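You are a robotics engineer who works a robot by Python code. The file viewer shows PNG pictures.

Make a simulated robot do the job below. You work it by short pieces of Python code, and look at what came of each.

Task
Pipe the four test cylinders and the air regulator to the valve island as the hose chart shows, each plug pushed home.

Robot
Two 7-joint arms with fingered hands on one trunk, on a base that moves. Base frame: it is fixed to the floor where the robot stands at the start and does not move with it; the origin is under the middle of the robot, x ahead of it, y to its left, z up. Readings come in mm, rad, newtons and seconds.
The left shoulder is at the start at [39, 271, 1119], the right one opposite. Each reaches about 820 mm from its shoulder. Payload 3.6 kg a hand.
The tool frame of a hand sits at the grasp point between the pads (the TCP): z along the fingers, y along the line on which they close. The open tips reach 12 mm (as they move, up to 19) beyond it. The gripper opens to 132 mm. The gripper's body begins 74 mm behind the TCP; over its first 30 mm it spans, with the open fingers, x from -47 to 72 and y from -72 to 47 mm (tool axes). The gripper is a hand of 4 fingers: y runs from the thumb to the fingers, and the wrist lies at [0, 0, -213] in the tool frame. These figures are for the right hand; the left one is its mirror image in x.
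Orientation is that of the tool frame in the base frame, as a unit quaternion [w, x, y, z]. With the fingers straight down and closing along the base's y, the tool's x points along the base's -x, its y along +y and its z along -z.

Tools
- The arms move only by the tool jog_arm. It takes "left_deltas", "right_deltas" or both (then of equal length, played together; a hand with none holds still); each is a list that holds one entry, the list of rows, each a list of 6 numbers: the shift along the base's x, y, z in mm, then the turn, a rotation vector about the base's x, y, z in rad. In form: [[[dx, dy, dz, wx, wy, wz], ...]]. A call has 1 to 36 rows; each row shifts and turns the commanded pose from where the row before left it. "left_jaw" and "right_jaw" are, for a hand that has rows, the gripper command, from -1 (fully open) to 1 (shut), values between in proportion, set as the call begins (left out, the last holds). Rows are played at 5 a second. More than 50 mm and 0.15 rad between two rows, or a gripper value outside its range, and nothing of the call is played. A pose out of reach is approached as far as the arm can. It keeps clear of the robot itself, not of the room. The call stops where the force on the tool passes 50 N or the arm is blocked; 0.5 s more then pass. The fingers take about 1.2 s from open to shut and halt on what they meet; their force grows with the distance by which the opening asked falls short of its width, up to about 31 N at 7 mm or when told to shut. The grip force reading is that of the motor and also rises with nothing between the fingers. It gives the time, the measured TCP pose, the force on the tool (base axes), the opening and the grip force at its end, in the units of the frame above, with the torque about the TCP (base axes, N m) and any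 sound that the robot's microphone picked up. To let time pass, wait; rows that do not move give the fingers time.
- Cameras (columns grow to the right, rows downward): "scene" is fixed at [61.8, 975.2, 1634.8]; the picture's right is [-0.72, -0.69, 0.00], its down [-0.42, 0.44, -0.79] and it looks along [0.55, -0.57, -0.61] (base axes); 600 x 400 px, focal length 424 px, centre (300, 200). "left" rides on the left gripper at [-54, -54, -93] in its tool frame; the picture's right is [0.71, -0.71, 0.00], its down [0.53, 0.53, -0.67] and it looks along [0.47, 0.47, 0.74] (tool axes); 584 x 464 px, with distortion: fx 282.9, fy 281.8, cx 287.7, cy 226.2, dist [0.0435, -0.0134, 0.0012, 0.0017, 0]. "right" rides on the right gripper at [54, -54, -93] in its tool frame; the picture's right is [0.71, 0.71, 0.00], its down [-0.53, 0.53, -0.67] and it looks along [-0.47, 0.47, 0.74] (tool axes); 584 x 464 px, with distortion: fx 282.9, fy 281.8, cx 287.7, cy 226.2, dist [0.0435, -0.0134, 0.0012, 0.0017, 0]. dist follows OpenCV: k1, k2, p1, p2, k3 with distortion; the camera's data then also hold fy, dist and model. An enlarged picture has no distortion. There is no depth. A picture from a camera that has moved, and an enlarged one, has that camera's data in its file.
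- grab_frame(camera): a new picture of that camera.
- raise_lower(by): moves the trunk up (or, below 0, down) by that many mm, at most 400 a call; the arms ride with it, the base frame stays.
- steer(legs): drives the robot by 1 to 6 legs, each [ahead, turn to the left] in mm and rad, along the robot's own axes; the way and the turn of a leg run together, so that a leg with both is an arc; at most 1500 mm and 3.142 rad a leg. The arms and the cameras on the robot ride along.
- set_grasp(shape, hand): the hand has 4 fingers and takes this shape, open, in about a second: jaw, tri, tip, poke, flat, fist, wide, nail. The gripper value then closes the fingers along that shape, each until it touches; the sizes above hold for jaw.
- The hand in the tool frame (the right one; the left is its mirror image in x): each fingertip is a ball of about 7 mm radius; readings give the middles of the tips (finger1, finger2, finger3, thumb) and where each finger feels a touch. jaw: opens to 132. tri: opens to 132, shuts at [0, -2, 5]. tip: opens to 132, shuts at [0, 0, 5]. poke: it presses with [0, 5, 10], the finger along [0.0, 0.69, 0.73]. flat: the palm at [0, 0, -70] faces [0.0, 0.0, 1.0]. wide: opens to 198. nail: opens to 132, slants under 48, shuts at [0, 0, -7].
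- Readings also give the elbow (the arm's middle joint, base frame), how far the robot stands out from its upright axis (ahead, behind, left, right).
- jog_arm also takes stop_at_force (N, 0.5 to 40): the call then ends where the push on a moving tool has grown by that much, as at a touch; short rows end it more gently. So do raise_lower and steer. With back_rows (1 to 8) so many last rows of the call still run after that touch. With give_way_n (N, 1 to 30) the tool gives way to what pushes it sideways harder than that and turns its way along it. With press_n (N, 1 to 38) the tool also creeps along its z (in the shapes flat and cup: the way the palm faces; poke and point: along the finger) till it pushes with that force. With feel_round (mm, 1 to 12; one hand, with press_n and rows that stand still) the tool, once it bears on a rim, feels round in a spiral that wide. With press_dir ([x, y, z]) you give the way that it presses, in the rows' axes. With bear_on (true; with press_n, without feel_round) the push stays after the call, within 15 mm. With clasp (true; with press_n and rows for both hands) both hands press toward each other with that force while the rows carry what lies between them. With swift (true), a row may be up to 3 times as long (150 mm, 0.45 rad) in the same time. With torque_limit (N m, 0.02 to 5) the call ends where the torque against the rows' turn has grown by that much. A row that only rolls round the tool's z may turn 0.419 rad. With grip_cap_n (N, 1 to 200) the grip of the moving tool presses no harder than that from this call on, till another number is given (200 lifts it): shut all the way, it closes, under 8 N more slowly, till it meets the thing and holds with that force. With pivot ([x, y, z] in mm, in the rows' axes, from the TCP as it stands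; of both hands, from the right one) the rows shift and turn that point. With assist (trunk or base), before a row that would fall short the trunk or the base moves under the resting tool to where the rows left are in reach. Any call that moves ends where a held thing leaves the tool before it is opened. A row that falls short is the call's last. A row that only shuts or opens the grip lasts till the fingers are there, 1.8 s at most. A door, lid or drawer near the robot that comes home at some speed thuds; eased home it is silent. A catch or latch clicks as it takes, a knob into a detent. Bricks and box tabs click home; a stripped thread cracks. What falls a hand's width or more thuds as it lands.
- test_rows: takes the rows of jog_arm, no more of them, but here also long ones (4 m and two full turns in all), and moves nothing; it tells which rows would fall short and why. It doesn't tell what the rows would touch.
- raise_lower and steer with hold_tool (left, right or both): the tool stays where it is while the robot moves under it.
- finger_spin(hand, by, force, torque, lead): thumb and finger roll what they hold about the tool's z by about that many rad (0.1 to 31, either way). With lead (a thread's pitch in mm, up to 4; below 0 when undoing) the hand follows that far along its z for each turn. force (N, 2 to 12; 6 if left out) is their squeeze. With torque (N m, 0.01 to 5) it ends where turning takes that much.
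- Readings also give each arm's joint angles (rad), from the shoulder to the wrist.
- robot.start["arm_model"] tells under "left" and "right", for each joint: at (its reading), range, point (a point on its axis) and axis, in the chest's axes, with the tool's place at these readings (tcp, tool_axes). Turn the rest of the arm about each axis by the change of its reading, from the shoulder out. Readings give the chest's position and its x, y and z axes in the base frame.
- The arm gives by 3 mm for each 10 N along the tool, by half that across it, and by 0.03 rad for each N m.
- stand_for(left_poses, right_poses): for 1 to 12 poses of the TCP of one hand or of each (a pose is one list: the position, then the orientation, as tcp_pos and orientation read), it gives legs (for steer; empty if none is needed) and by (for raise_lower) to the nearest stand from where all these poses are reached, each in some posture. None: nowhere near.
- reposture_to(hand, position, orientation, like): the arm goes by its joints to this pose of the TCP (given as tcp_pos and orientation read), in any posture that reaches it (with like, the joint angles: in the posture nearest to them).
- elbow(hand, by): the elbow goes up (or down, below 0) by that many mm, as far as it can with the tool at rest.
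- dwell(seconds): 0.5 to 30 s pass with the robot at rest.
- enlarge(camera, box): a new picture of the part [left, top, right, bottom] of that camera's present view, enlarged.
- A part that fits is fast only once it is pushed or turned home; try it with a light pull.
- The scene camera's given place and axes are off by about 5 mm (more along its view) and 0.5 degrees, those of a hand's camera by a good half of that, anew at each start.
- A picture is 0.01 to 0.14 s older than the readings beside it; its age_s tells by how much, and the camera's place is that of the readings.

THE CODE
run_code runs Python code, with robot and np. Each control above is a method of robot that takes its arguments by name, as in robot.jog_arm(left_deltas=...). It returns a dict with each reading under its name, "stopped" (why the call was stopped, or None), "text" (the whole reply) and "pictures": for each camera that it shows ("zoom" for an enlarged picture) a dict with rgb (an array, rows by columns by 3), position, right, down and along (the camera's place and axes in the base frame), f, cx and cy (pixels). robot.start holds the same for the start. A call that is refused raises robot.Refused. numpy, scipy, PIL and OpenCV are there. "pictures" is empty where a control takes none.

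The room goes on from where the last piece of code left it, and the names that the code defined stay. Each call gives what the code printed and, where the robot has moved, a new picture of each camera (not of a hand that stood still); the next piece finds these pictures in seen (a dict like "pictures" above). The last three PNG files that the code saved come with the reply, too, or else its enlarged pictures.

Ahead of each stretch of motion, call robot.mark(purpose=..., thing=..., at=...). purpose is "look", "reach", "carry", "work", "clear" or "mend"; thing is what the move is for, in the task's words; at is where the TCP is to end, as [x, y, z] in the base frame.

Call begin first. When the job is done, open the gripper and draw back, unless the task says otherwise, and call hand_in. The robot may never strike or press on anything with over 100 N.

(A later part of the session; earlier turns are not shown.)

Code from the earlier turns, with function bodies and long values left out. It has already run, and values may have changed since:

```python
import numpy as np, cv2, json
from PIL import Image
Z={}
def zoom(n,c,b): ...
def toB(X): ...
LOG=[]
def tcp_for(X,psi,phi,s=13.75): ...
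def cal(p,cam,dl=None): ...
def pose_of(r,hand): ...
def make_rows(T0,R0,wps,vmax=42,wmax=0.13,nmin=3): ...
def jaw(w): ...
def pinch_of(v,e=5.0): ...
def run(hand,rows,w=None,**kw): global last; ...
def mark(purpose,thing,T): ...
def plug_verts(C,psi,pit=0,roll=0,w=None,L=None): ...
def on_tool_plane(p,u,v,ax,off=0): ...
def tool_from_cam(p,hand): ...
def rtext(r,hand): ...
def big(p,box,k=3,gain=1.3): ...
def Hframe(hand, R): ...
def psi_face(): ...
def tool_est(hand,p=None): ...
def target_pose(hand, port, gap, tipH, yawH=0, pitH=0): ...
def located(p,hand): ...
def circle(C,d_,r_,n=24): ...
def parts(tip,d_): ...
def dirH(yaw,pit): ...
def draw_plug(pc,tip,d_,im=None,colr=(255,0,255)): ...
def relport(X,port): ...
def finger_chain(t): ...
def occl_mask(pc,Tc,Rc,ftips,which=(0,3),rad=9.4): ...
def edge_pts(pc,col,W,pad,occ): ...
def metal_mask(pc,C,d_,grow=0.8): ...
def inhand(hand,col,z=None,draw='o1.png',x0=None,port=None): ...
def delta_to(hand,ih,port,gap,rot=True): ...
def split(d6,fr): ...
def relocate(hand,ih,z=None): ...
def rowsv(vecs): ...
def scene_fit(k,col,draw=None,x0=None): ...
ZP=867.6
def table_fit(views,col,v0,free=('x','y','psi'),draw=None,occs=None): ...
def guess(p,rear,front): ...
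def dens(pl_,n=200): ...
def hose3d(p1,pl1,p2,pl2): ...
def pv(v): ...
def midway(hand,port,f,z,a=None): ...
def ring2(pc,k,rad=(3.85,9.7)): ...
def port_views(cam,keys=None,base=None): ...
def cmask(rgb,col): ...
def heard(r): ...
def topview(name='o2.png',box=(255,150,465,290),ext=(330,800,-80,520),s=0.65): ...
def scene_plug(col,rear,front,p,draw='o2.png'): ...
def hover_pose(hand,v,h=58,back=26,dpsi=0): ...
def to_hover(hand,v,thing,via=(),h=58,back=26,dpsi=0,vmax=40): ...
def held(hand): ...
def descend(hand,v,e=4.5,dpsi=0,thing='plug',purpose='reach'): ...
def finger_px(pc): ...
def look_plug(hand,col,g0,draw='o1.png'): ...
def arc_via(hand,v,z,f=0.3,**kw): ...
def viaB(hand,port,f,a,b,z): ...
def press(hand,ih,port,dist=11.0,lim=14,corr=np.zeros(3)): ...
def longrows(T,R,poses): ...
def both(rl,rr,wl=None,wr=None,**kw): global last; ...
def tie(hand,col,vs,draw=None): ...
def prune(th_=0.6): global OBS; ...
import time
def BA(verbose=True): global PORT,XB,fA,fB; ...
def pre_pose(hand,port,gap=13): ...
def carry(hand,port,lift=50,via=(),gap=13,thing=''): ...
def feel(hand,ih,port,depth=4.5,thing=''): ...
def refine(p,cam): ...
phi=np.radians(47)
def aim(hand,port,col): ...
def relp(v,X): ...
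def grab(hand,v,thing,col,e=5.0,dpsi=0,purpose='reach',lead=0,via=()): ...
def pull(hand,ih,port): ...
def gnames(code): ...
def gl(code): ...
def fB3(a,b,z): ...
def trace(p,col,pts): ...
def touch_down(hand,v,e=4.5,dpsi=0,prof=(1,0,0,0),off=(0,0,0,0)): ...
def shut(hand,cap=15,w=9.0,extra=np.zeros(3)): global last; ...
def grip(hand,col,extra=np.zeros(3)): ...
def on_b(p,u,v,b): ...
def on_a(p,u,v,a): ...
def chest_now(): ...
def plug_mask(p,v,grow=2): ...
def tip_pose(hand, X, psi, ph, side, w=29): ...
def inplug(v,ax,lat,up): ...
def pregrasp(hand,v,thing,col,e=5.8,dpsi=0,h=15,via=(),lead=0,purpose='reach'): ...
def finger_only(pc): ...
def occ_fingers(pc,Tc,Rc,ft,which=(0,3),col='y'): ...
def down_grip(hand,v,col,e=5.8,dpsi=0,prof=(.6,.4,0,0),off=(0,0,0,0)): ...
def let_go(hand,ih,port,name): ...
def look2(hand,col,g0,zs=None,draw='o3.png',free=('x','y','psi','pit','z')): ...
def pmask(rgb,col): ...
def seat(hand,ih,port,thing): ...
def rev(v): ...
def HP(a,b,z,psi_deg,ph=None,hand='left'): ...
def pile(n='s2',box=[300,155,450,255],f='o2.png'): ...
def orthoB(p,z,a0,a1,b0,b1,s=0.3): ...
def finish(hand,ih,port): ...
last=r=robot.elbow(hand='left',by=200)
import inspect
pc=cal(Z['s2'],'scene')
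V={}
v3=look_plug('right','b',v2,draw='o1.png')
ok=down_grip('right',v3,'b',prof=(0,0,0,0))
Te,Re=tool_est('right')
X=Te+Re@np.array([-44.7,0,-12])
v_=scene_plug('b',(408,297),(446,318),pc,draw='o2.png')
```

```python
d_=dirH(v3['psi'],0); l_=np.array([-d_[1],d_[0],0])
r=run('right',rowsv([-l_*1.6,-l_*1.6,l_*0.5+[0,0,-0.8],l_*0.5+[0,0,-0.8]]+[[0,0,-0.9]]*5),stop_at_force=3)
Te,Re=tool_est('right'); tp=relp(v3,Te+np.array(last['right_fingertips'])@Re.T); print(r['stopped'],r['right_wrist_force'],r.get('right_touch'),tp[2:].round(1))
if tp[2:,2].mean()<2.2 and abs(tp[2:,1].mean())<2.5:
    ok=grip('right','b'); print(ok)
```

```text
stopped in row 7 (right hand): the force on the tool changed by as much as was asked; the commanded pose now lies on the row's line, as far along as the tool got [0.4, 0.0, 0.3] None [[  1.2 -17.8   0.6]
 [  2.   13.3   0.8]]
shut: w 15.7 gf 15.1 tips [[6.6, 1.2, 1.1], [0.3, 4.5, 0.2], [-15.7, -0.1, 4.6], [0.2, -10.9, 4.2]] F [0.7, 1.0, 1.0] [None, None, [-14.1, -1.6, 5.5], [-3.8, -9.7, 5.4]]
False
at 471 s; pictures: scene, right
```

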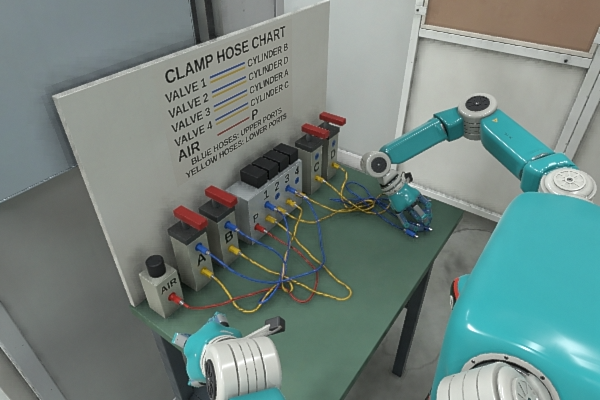

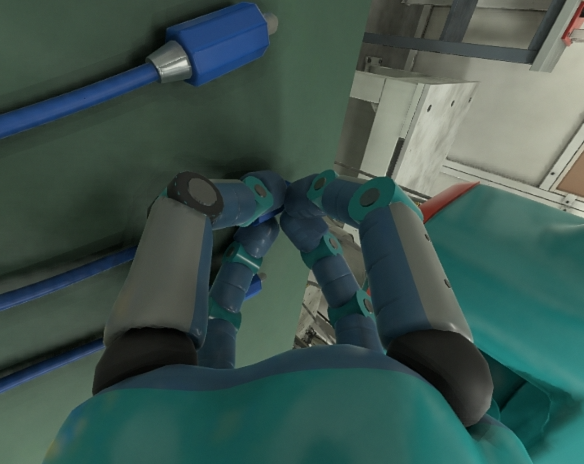

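```python
seen_=set()
for L in LOG[-120:]:
    if L.get('right_finger_force',0)>8:
        k=str(np.round(L['right_fingertips'],0).tolist())
        if k not in seen_: seen_.add(k); print(round(L['time'],1) if 'time' in L else '',L['right_fingertips'],L['right_finger_force'],L.get('right_touch'))
zoom('s2','scene',[395,210,435,240]); Image.fromarray(big(Z['s2'],[0,0,600,400],2,1.1)).save('o1.png')
zoom('h','right',[220,150,340,260]); Image.fromarray(big(Z['h'],[0,0,584,464],2,1.5)).save('o2.png')
ih=inhand('right','b',draw='o3.png')
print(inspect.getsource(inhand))
```

```text
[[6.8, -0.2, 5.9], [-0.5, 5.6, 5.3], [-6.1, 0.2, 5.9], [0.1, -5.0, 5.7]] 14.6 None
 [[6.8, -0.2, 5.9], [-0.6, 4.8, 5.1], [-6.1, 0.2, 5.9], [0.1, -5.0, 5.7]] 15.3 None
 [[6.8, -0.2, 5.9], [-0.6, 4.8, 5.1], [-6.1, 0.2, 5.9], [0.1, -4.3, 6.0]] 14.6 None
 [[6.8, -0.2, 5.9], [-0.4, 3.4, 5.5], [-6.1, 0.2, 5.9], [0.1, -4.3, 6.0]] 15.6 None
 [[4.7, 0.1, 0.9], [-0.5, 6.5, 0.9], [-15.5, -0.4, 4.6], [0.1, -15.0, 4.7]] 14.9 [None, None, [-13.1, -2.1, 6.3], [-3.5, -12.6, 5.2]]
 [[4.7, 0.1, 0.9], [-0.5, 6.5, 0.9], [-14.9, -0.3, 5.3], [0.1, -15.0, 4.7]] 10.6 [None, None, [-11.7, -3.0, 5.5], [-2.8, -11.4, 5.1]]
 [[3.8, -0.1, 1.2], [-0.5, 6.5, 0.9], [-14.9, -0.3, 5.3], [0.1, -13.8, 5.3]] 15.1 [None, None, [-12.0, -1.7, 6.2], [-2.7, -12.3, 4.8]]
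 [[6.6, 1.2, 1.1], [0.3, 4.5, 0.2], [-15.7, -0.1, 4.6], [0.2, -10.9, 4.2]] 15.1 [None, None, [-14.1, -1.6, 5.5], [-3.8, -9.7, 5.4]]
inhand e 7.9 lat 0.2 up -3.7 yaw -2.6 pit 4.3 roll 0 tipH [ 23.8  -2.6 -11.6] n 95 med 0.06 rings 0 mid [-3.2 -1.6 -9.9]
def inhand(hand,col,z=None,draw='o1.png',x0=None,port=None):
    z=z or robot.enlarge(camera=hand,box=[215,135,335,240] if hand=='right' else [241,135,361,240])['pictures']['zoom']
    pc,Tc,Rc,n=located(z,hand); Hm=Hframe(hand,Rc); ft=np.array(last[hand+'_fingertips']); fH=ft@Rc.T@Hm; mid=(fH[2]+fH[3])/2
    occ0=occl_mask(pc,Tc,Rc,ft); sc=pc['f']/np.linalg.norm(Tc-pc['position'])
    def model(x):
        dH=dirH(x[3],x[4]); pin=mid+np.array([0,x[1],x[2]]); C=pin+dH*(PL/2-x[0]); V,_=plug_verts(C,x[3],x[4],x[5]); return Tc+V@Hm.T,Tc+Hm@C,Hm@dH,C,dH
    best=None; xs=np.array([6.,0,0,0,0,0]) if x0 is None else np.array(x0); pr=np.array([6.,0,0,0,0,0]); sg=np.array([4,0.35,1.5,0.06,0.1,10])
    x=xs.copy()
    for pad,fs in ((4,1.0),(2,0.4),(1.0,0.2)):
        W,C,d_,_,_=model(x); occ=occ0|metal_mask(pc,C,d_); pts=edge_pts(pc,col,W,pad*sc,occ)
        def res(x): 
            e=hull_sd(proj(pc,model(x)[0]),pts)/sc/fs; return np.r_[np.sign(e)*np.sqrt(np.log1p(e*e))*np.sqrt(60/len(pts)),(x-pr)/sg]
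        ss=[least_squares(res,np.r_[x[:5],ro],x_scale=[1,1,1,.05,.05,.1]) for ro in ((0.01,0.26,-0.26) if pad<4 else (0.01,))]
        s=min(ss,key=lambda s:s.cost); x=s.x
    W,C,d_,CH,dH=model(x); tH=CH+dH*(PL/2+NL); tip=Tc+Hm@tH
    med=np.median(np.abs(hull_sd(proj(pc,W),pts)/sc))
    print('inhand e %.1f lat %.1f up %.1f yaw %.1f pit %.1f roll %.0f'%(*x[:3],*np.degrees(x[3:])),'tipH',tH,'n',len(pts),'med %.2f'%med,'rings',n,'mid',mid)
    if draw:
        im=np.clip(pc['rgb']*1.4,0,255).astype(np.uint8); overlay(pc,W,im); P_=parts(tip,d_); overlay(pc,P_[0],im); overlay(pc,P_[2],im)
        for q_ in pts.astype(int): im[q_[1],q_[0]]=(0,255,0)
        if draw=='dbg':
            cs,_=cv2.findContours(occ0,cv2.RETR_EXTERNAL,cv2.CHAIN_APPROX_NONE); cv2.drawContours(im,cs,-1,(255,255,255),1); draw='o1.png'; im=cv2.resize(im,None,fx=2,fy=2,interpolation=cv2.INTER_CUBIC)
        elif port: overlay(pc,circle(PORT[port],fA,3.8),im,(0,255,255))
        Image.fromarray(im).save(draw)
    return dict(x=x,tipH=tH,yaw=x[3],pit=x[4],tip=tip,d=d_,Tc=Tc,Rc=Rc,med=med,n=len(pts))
at 471 s; pictures: o1.png, o2.png, o3.png
```

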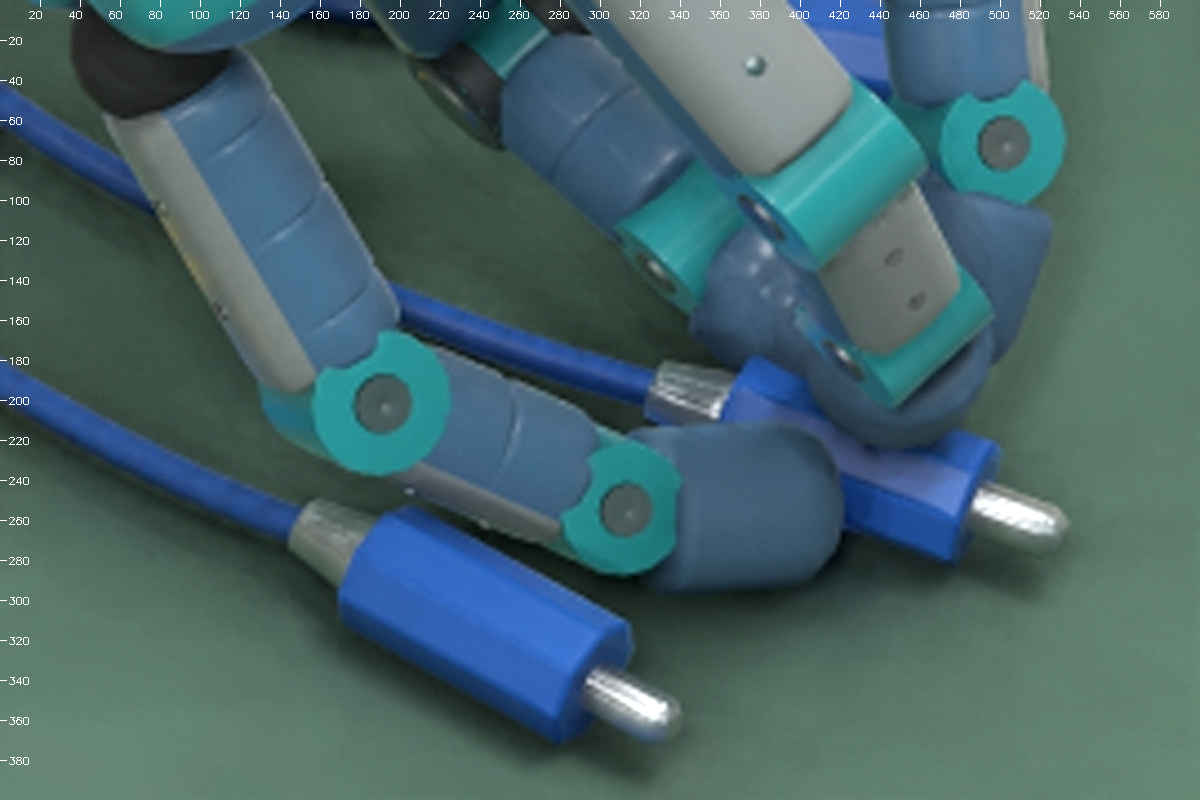

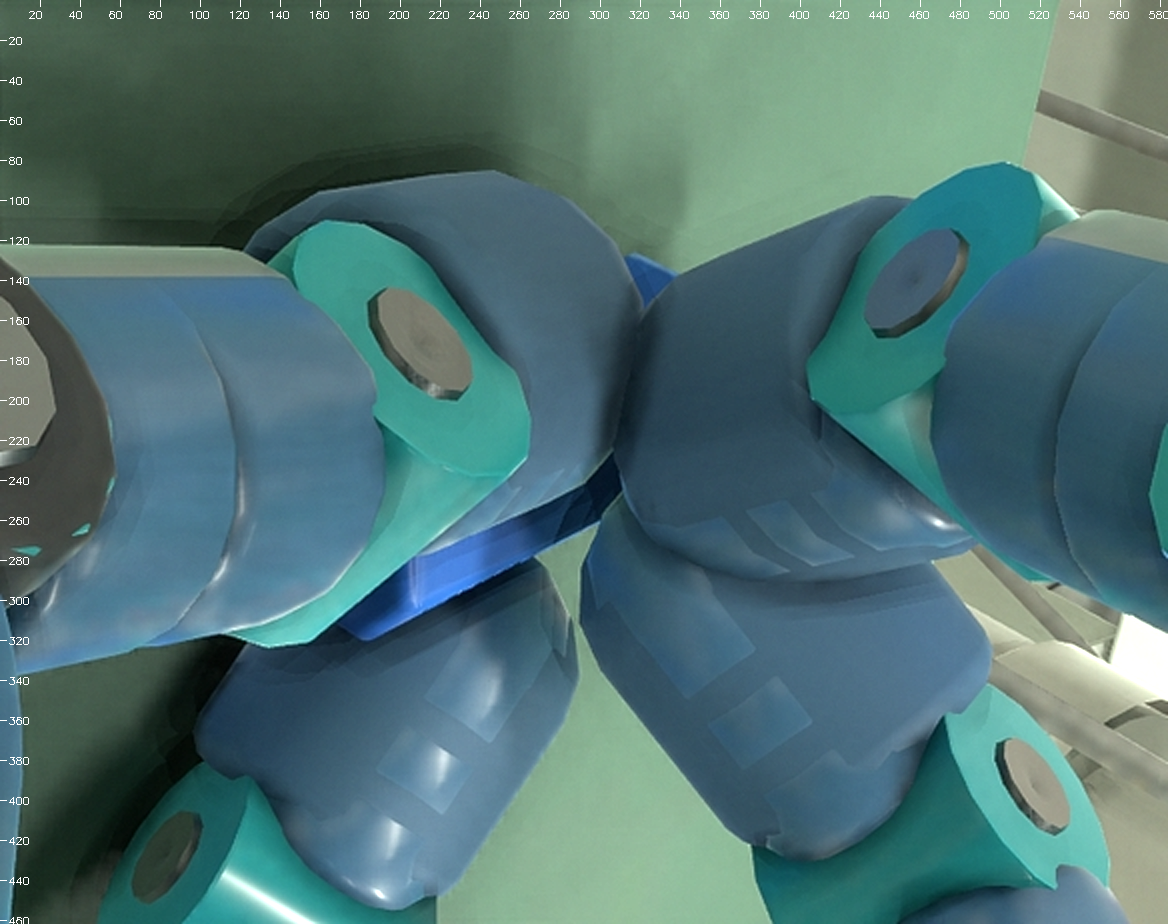

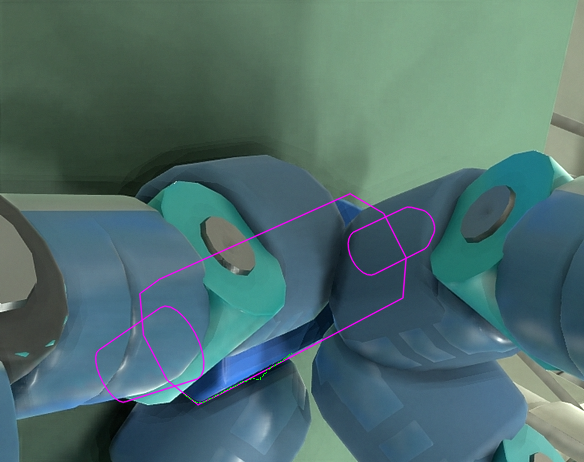

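```python
import types
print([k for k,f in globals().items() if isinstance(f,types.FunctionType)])
Te,Re=tool_est('right'); tp=relp(v3,Te+np.array(last['right_fingertips'])@Re.T); print(tp.round(1))
v_=scene_plug('b',(408,297),(446,318),pc,draw='o2.png'); print(relp(v3,np.array([[v_['x'],v_['y'],ZP]])))
v4=scene_plug('b',(460,279),(503,291),pc,draw='o1.png'); print(relp(v3,np.array([[v4['x'],v4['y'],ZP]])))
```

```text
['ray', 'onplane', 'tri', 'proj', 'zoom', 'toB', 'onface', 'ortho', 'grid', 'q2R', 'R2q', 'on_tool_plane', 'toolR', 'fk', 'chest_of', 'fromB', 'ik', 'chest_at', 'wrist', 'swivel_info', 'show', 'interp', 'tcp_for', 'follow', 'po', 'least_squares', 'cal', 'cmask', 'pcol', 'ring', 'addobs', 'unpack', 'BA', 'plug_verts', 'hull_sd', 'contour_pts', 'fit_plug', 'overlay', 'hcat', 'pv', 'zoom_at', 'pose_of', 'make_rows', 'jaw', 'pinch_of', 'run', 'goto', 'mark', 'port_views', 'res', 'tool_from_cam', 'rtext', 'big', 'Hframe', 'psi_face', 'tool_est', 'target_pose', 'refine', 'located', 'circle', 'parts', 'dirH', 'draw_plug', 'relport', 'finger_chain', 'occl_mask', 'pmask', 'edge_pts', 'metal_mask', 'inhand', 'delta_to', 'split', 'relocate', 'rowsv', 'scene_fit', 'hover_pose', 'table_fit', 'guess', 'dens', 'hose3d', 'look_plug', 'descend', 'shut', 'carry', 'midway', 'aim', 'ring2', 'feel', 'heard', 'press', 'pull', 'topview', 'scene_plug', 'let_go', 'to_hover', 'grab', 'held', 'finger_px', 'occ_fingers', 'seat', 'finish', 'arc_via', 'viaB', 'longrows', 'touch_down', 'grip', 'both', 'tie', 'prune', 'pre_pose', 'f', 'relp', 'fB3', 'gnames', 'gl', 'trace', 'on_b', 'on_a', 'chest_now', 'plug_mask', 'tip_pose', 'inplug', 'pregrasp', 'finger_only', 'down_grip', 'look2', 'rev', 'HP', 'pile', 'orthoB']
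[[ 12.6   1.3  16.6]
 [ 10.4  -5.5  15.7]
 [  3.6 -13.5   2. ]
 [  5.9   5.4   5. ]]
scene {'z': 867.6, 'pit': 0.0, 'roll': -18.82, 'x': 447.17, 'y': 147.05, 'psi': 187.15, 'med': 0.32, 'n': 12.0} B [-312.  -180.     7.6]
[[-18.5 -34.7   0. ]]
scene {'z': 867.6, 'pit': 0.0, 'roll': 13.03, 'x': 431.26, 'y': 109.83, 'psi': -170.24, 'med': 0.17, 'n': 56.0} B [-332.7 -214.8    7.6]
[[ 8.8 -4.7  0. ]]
at 471 s; pictures: o2.png, o1.png
```

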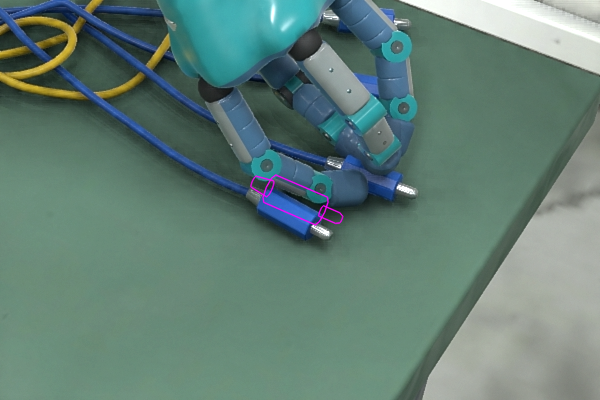

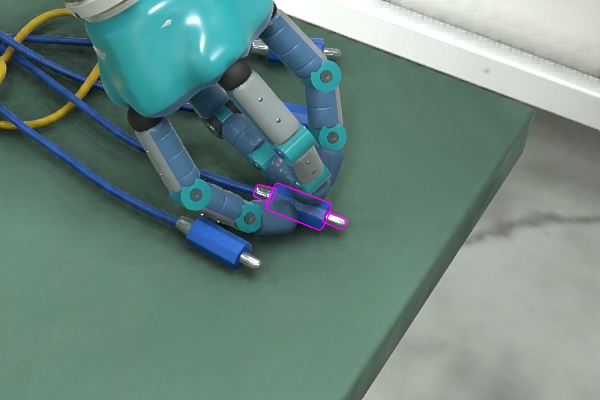

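```python
T,R=pose_of(last,'right'); mark('mend','blue hose plug for cylinder D',T-l_*1.5+[0,0,5])
r=run('right',rowsv([[0,0,1.6],[0,0,1.6],-l_*0.7+[0,0,1.0],-l_*0.8+[0,0,0.8]]),w=29)
print(r['stopped'],r['right_wrist_force'],r.get('right_touch'),r['right_fingertips'])
time.sleep(0.3)
v4s=scene_plug('b',(460,279),(503,291),pc,draw='o2.png')
v4=look_plug('right','b',dict(v3,x=v4s['x'],y=v4s['y'],psi=v4s['psi']),draw='o1.png')
Te,Re=tool_est('right'); print(relp(v4,Te+np.array(last['right_fingertips'])@Re.T).round(1))
```

```text
None [0.3, 1.0, 0.7] None [[20.6, 0.3, 5.1], [0.3, 21.0, 6.0], [-22.1, 0.3, 6.3], [0.0, -21.7, 5.0]]
scene {'z': 867.6, 'pit': 0.0, 'roll': 2.59, 'x': 435.07, 'y': 107.15, 'psi': -184.89, 'med': 0.45, 'n': 58.0} B [-329.2 -217.9    7.6]
{'z': 867.6, 'pit': 0.0, 'roll': -19.51, 'x': 433.76, 'y': 107.38, 'psi': -167.39, 'med': 0.08, 'n': 244.0} B [-330.5 -217.5    7.6]
[[ 20.   13.1  25.9]
 [ 24.  -15.7  25.4]
 [  3.5 -19.    3. ]
 [ -0.7  11.9   4. ]]
at 473 s; pictures: scene, right, o2.png, o1.png
```

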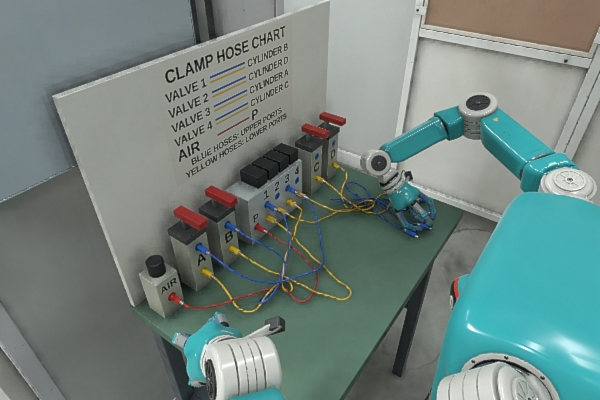

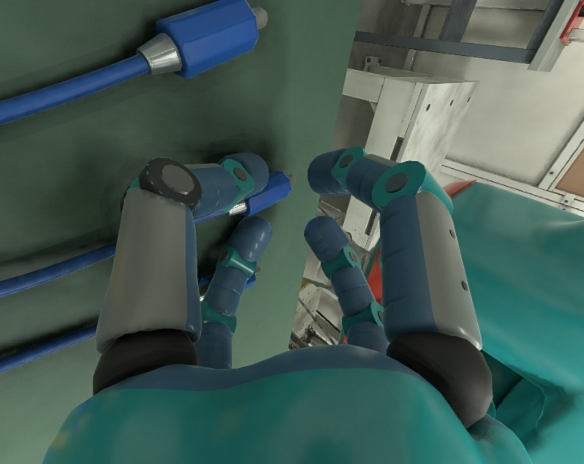

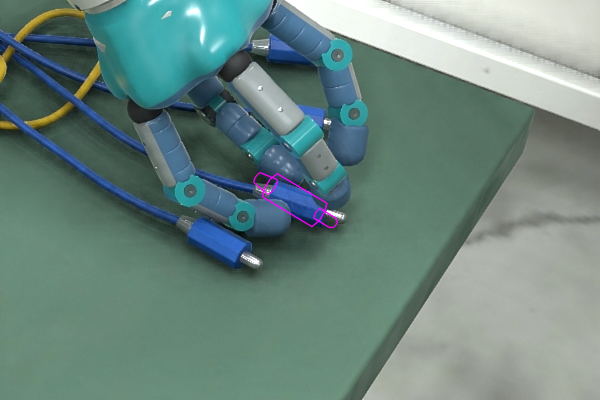

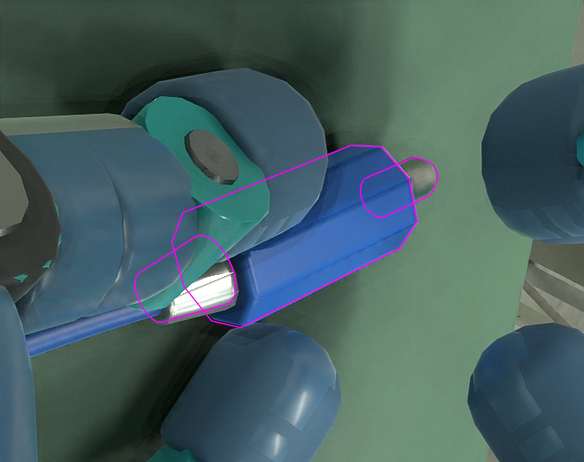

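```python
mark('mend','blue hose plug for cylinder D',tcp_for(pinch_of(v4,5.8),v4['psi'],phi,s=13.7))
ok=down_grip('right',v4,'b',prof=(1,0,0,0)); print(ok)
```

```text
stopped in row 7 (right hand): the force on the tool changed by as much as was asked; the commanded pose now lies on the row's line, as far along as the tool got []
down: axial -0.7 lateral 1.9 up 0.7 F [-0.5, -0.2, 2.5] touch [None, None, [-25.9, -3.9, 9.4], [-4.3, -21.6, 13.0]] rear tips z [867.6 867.9]
tips [[-1.2, -14.1, -0.0], [0.0, 15.5, 0.3]] [1.517, 1.101, -1.637, 1.73, 2.238, -1.785, -1.58] [431.2, -79.8, 1134.8]
shut: w 18.4 gf 14.9 tips [[5.5, 0.2, 0.0], [0.1, 5.8, 0.6], [-14.9, 0.2, 4.6], [-0.6, -15.6, 3.4]] F [-0.1, 0.1, 2.9] [None, None, [-11.4, -3.8, 5.4], [-2.7, -13.0, 4.7]]
inhand e 2.6 lat -0.1 up -0.6 yaw -1.9 pit -2.0 roll 5 tipH [ 27.9  -1.3 -12.4] n 156 med 0.09 rings 0 mid [ -4.5  -0.  -10.7]
True
at 477 s; pictures: scene, right, o3.png
```

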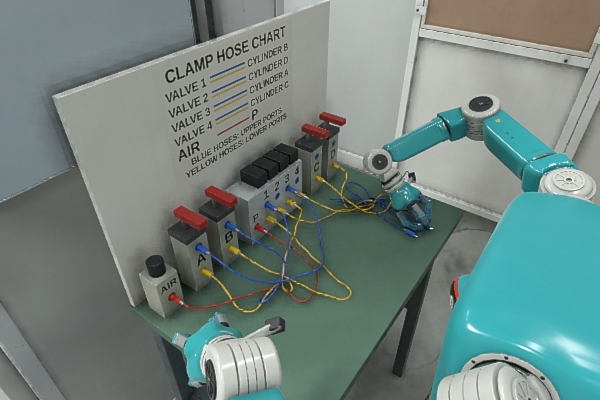

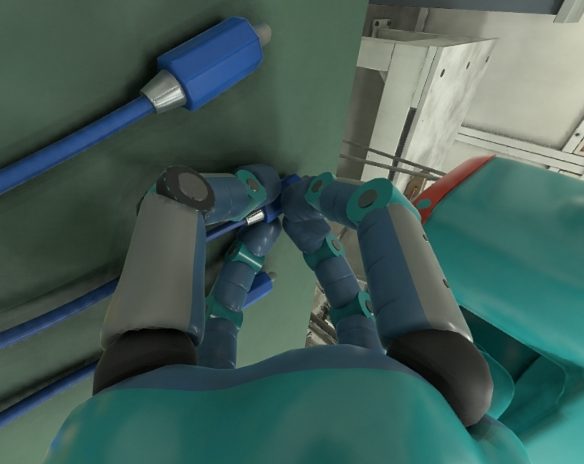

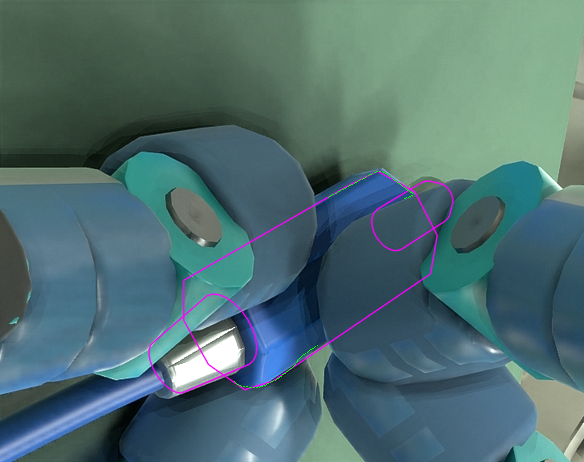

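```python
via=[HP(-285,-212,105,165,hand='right'),HP(-205,-210,150,105,hand='right'),HP(-115,-250,145,42,hand='right')]
r=carry('right','Du',lift=35,via=via,thing='blue hose plug for cylinder D')
print(held('right'))
ih=aim('right','Du','b')
```

```text
carried: None [] gf 10.0 tips [[-14.9, 0.2, 4.6], [-0.3, -16.1, 3.7]] F [0.1, -0.3, -0.2] q [1.967, 1.365, -1.993, 1.833, 1.073, -0.66, 1.983] elbow [367.4, -117.0, 1227.9] []
True
right [('Du', [-0.5, -1.5], 0.7, np.float64(1.0))]
inhand e 3.1 lat 0.0 up -2.0 yaw -0.2 pit 5.1 roll 17 tipH [ 27.3   0.1 -10.1] n 172 med 0.06 rings 1 mid [ -4.5   0.2 -10.9]
tip rel port [-13.7   1.4   3.3]
at 483 s; pictures: scene, right, o1.png
```

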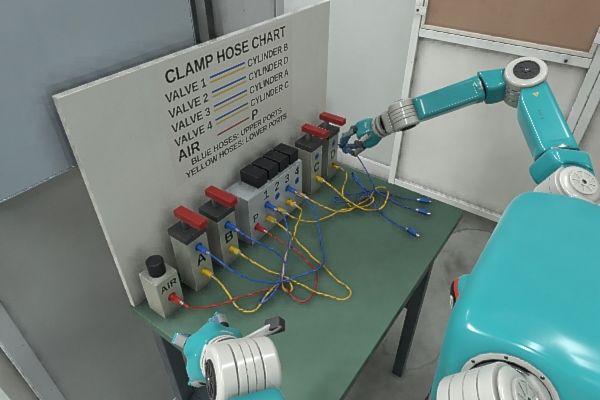

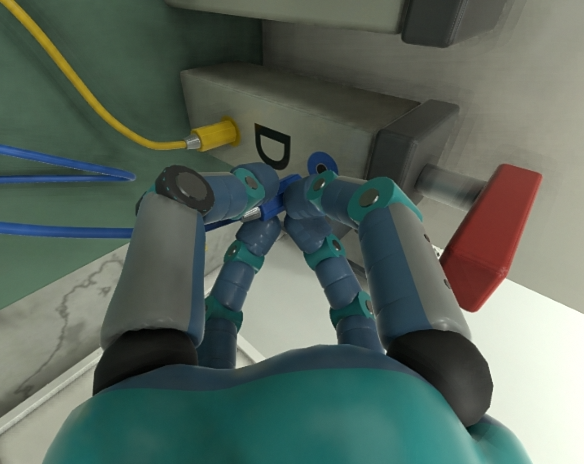

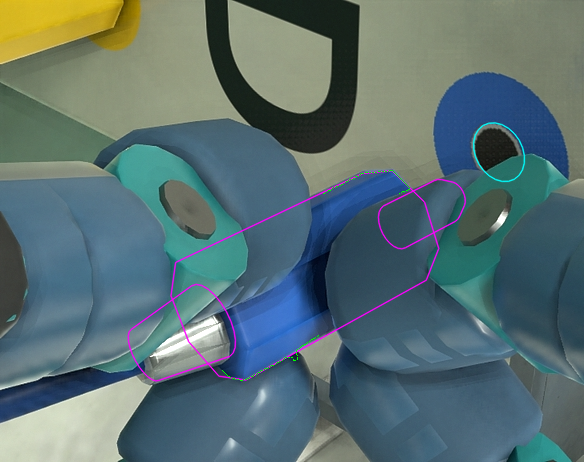

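```python
ih,ok=seat('right',ih,'Du','blue hose plug into cylinder D upper port'); print(ok)
```

```text
corr [12.1  1.   0.2] [-0.8  7.5 -1.3] angle 7.6
feel: stopped in row 9 (right hand): the force on the tool changed by as much as was asked; the commanded pose now lies on the row's line, as far along as the tool got F [-2.0, -1.0, -0.8] []
right []
tip rel port [ 2.6  0.3 -1.6]
press: None F [-11.7  -1.6  -0.3] ['heard: snap'] gf 14.4 [[-14.9, 0.2, 4.6], [0.1, -15.0, 4.3]]
right []
tip rel port [10.6 -0.7  0.8]
right []
pull: F [ 4.1 -0.1 -1.2] along 4.0 [] tip rel port [9.4 0.9 1.7] room 17.9
True
at 489 s; pictures: scene, right, o1.png
```

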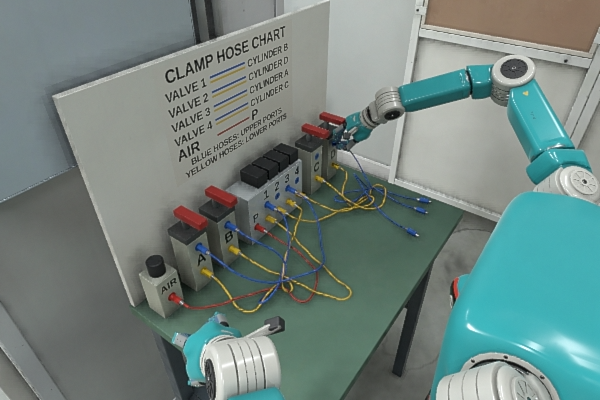

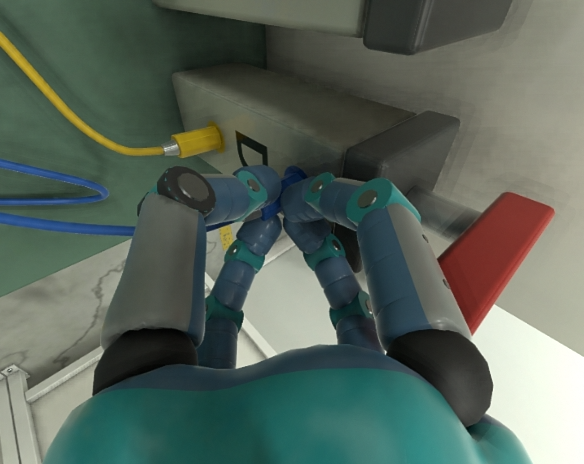

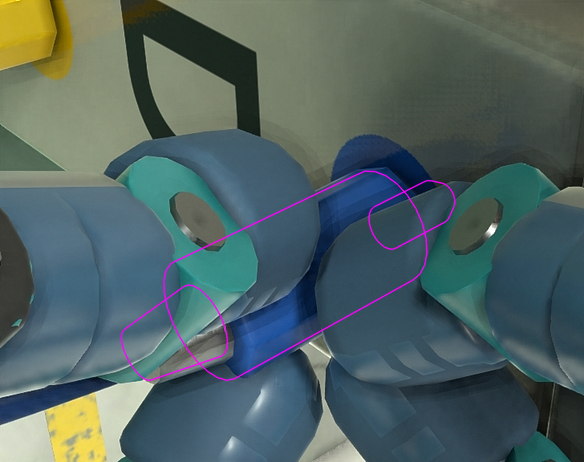

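```python
let_go('right',ih,'Du','BH2')
time.sleep(0.3)
pile('s2',[320,135,450,250],'o2.png')
zoom('s3','scene',[350,180,400,220]); Image.fromarray(big(Z['s3'],[0,0,600,400],2,1.2)).save('o1.png')
print(Z['s2']['rgb'].shape,toB(pose_of(last,'right')[0]))
```

```text
let go: None [-0.1, -0.9, 0.6] [] 29.7
(400, 600, 3) [ -45.8 -274.6  160.9]
at 490 s; pictures: scene, right, o2.png, o1.png
```

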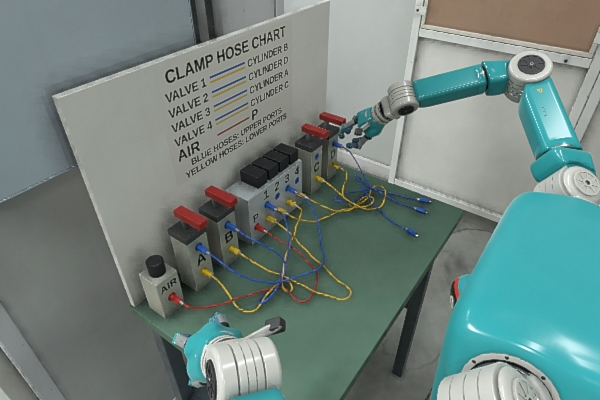

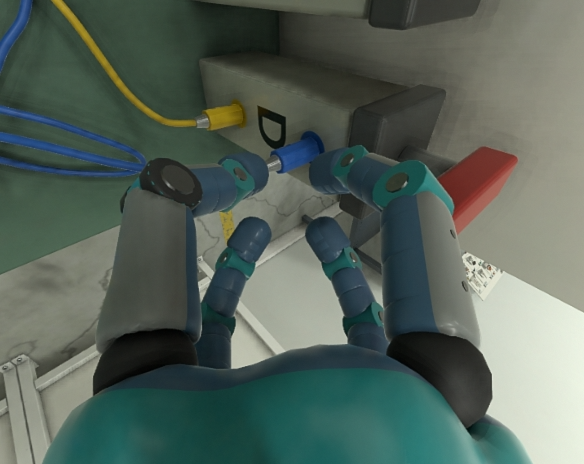

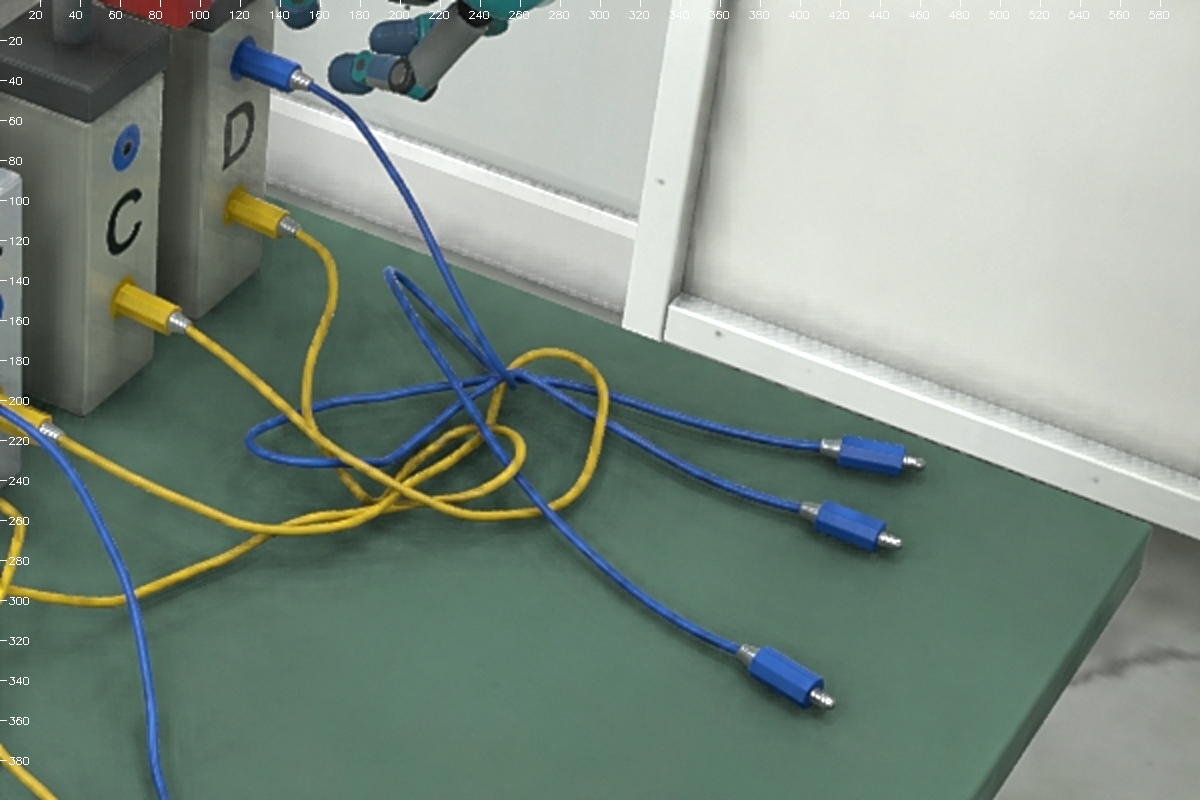

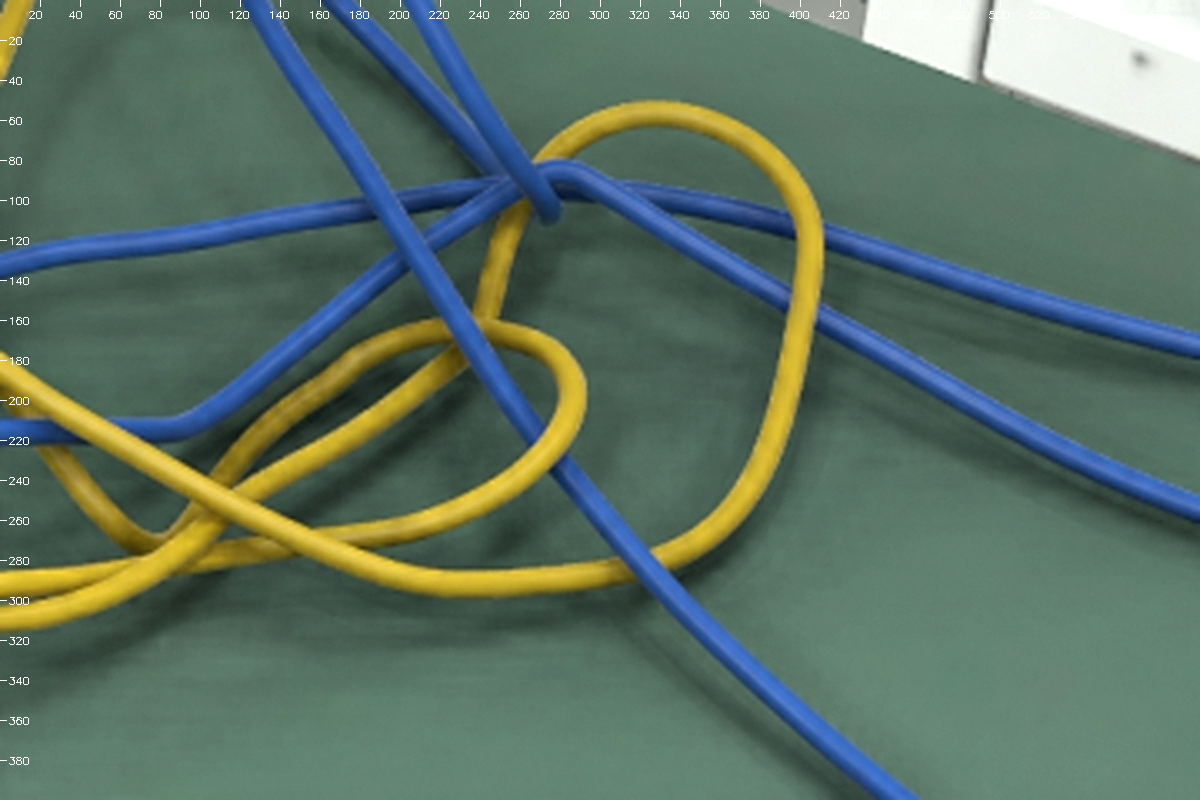

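```python
pc=cal(Z['s2'],'scene')
for n,(r_,f_) in dict(p5=((411,257),(440,269)),p6=((420,224),(451,230)),p3=((379,329),(407,346))).items():
    V[n]=scene_plug('b',r_,f_,pc,draw='o2.png')
v=V['p3']
via=[HP(-95,-268,180,22,hand='right'),HP(-175,-225,160,80,hand='right'),HP(-250,-185,115,140,hand='right')]
Th,Rh=hover_pose('right',v,56,24,0)
rows=make_rows(*pose_of(last,'right'),via+[(Th,Rh)],40); print(len(rows))
print(robot.test_rows(right_deltas=[rows[:36]])['text'])
```

```text
scene {'z': 867.6, 'pit': 0.0, 'roll': 8.84, 'x': 476.06, 'y': 54.13, 'psi': -171.8, 'med': 0.11, 'n': 91.0} B [-295.6 -275.9    7.6]
scene {'z': 867.6, 'pit': 0.0, 'roll': 8.05, 'x': 494.17, 'y': 6.64, 'psi': -154.58, 'med': 0.12, 'n': 97.0} B [-284.  -325.4    7.6]
scene {'z': 867.6, 'pit': 0.0, 'roll': -6.74, 'x': 444.44, 'y': 151.81, 'psi': 175.95, 'med': 0.1, 'n': 97.0} B [-314.  -174.9    7.6]
25
every row is in reach
right fingertips at the last pose, as now bent (base frame): [[456.0, 137.0, 943.0], [458.0, 166.0, 943.0], [479.0, 166.0, 921.0], [476.0, 135.0, 921.0]]
at 490 s; pictures: scene, o2.png
```

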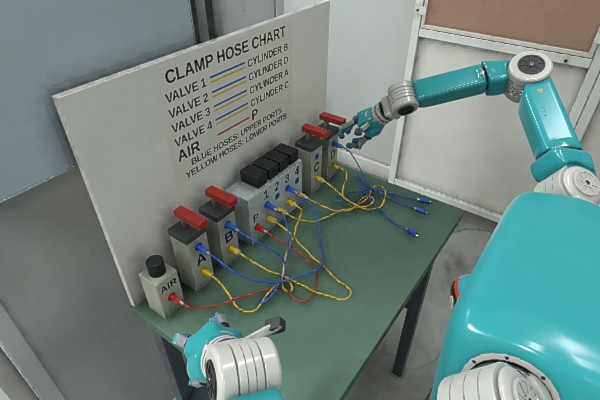

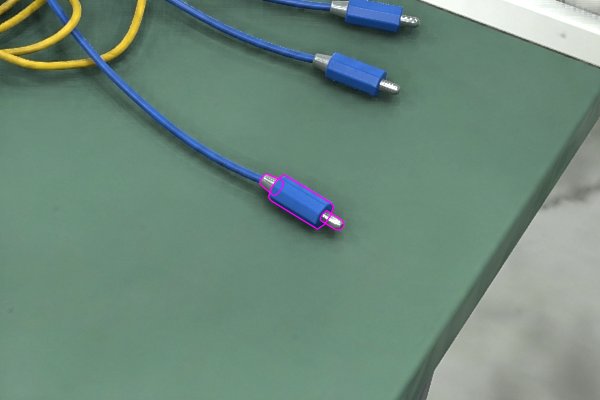

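```python
thing='blue hose plug for valve 2'
r=to_hover('right',v,thing,via=via,h=56,back=24)
time.sleep(0.3)
v2=look_plug('right','b',v,draw='o1.png')
if np.hypot(v2['x']-v['x'],v2['y']-v['y'])<4 and v2['med']<0.2:
    r=pregrasp('right',v2,thing,'b',h=14,lead=-5); print(r['stopped'],r['right_wrist_force'])
    time.sleep(0.3)
    v3=look_plug('right','b',v2,draw='o2.png')
```

```text
stopped: None t 495.9
right tcp [470.9, 151.4, 936.6] B [-287.9 -178.8   76.6] F [0.2, -0.4, 0.3] w 29.4 gf 0.0 q [1.627, 1.079, -1.634, 1.573, 2.456, -1.772, -1.396] elb [434.7, -64.9, 1154.2]
   tips [[20.6, -0.9, 5.5], [-0.5, 20.7, 4.5], [-21.7, 0.4, 5.3], [0.7, -21.3, 5.1]] []
{'z': 867.6, 'pit': 0.0, 'roll': 17.62, 'x': 445.36, 'y': 150.93, 'psi': 175.75, 'med': 0.11, 'n': 336.0} B [-313.2 -175.9    7.6]
None [0.7, 0.0, -0.9]
{'z': 867.6, 'pit': 0.0, 'roll': -18.07, 'x': 445.16, 'y': 151.16, 'psi': 175.7, 'med': 0.04, 'n': 252.0} B [-313.4 -175.6    7.6]
at 497 s; pictures: scene, right, o1.png, o2.png
```

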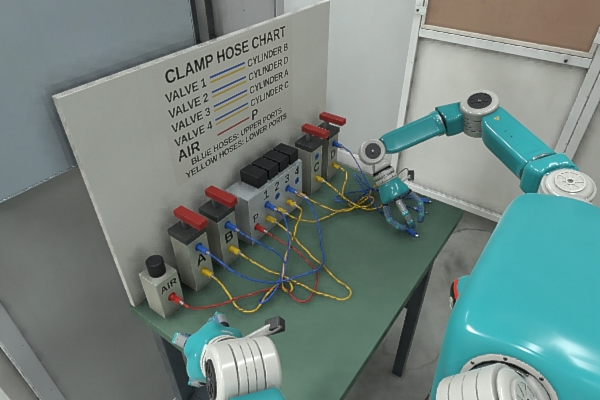

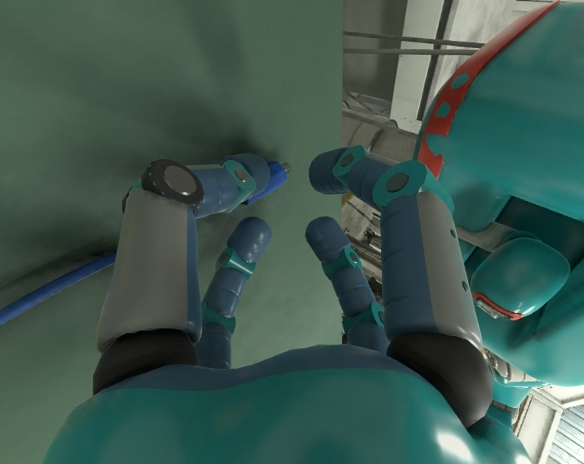

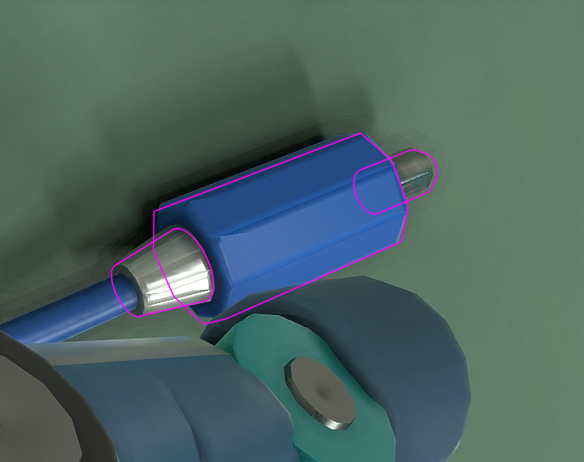

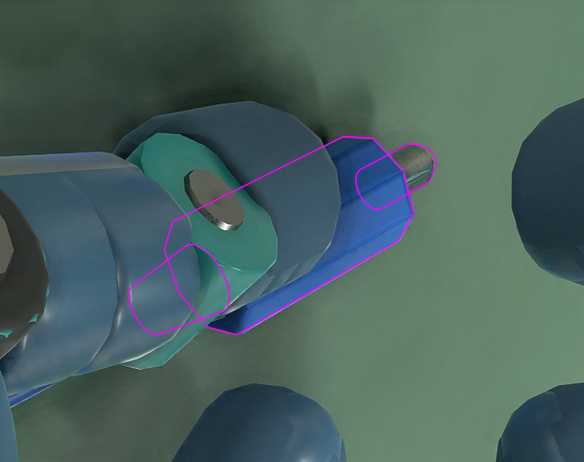

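```python
ok=down_grip('right',v3,'b'); print(ok)
```

```text
stopped in row 8 (right hand): the force on the tool changed by as much as was asked; the commanded pose now lies on the row's line, as far along as the tool got []
down: axial 0.3 lateral 2.3 up 1.0 F [1.1, -0.1, 1.2] touch [None, None, [-25.6, -3.9, 9.9], [-3.9, -21.9, 13.0]] rear tips z [868.4 867.8]
tips [[0.9, -12.9, 0.8], [0.5, 16.6, 0.2]] [1.552, 1.086, -1.674, 1.669, 2.395, -1.639, -1.403] [432.7, -73.1, 1133.1]
shut: w 19.1 gf 6.7 tips [[6.0, 0.0, 2.4], [0.0, 6.9, 2.0], [-15.5, 0.4, 4.8], [0.1, -16.0, 4.2]] F [0.3, -0.4, 0.0] [None, None, [-13.3, -2.4, 5.5], [-3.4, -13.0, 3.7]]
inhand e 5.1 lat -0.1 up -1.0 yaw -1.4 pit 0.9 roll 12 tipH [ 25.7  -0.8 -11.6] n 167 med 0.11 rings 0 mid [ -4.2   0.1 -11.1]
True
at 500 s; pictures: scene, right, o3.png
```

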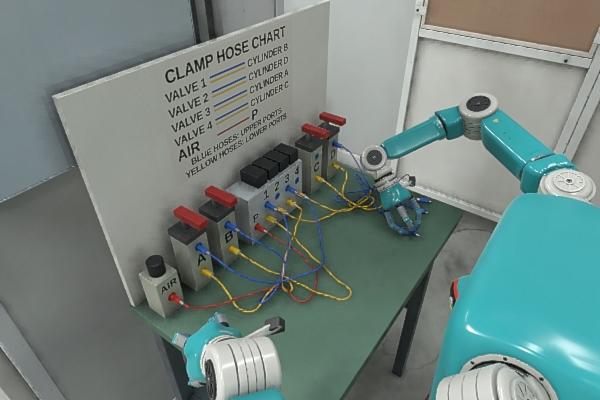

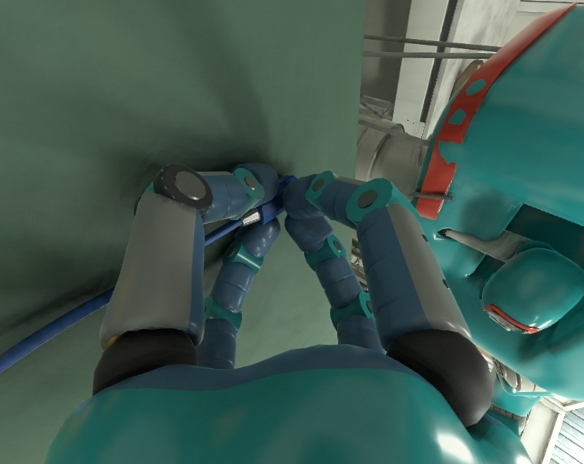

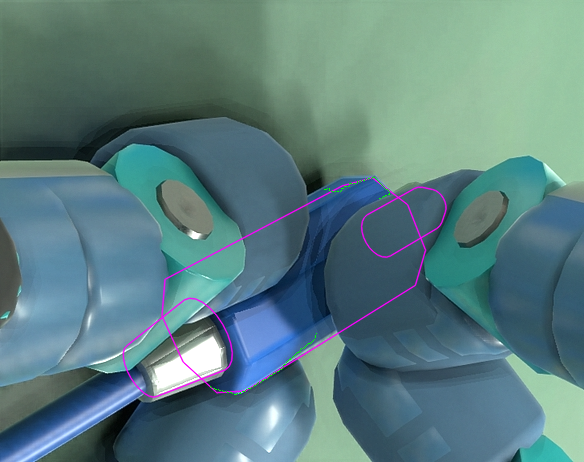

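```python
via=[HP(-275,-150,90,148,hand='right'),HP(-205,-90,130,92,hand='right'),HP(-115,-15,125,30,hand='right')]
r=carry('right','2u',lift=35,via=via,thing='blue hose plug for valve 2')
print(held('right'))
ih=aim('right','2u','b')
```

```text
carried: None [] gf 6.4 tips [[-15.3, -0.2, 4.7], [0.1, -16.0, 4.2]] F [-0.8, -0.8, -0.2] q [1.688, 0.66, -1.408, 1.606, 0.92, -1.271, 2.213] elbow [473.2, 61.1, 1142.7] []
True
right [('4u', [-0.3, -0.2], 1.0, np.float64(0.97))]
inhand e 5.0 lat -0.0 up -1.2 yaw -0.4 pit 4.6 roll 5 tipH [ 25.6   0.1 -10. ] n 167 med 0.07 rings 1 mid [ -4.3   0.4 -11.2]
tip rel port [-12.3   4.5   3.3]
at 507 s; pictures: scene, right, o1.png
```

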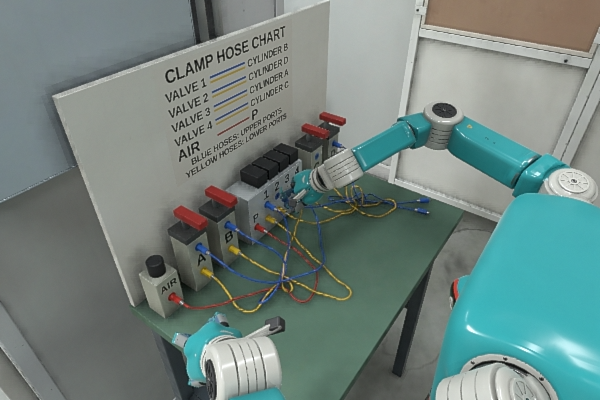

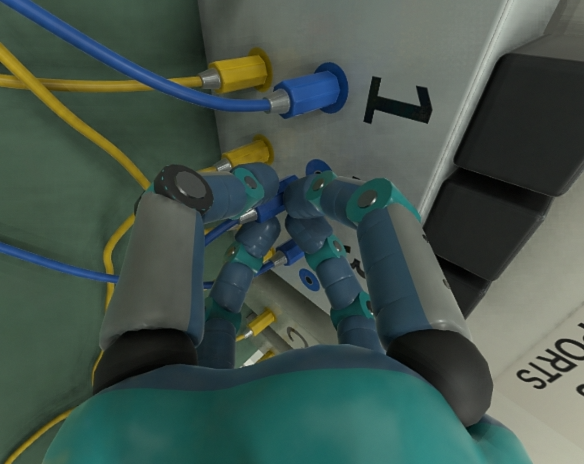

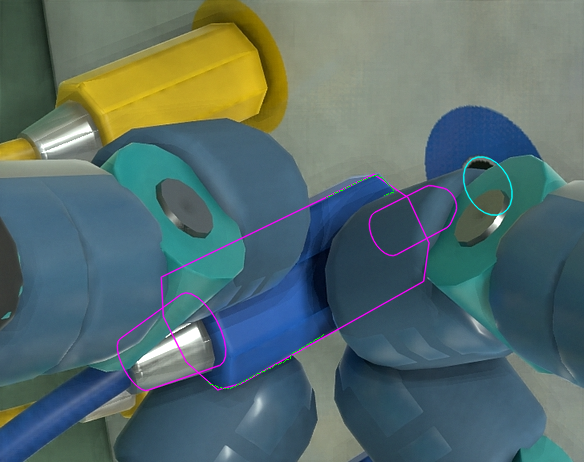

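```python
zoom('s3','scene',[270,170,330,220]); Image.fromarray(big(Z['s3'],[0,0,600,400],2,1.2)).save('o2.png')
```

```text
at 507 s; pictures: o2.png
```

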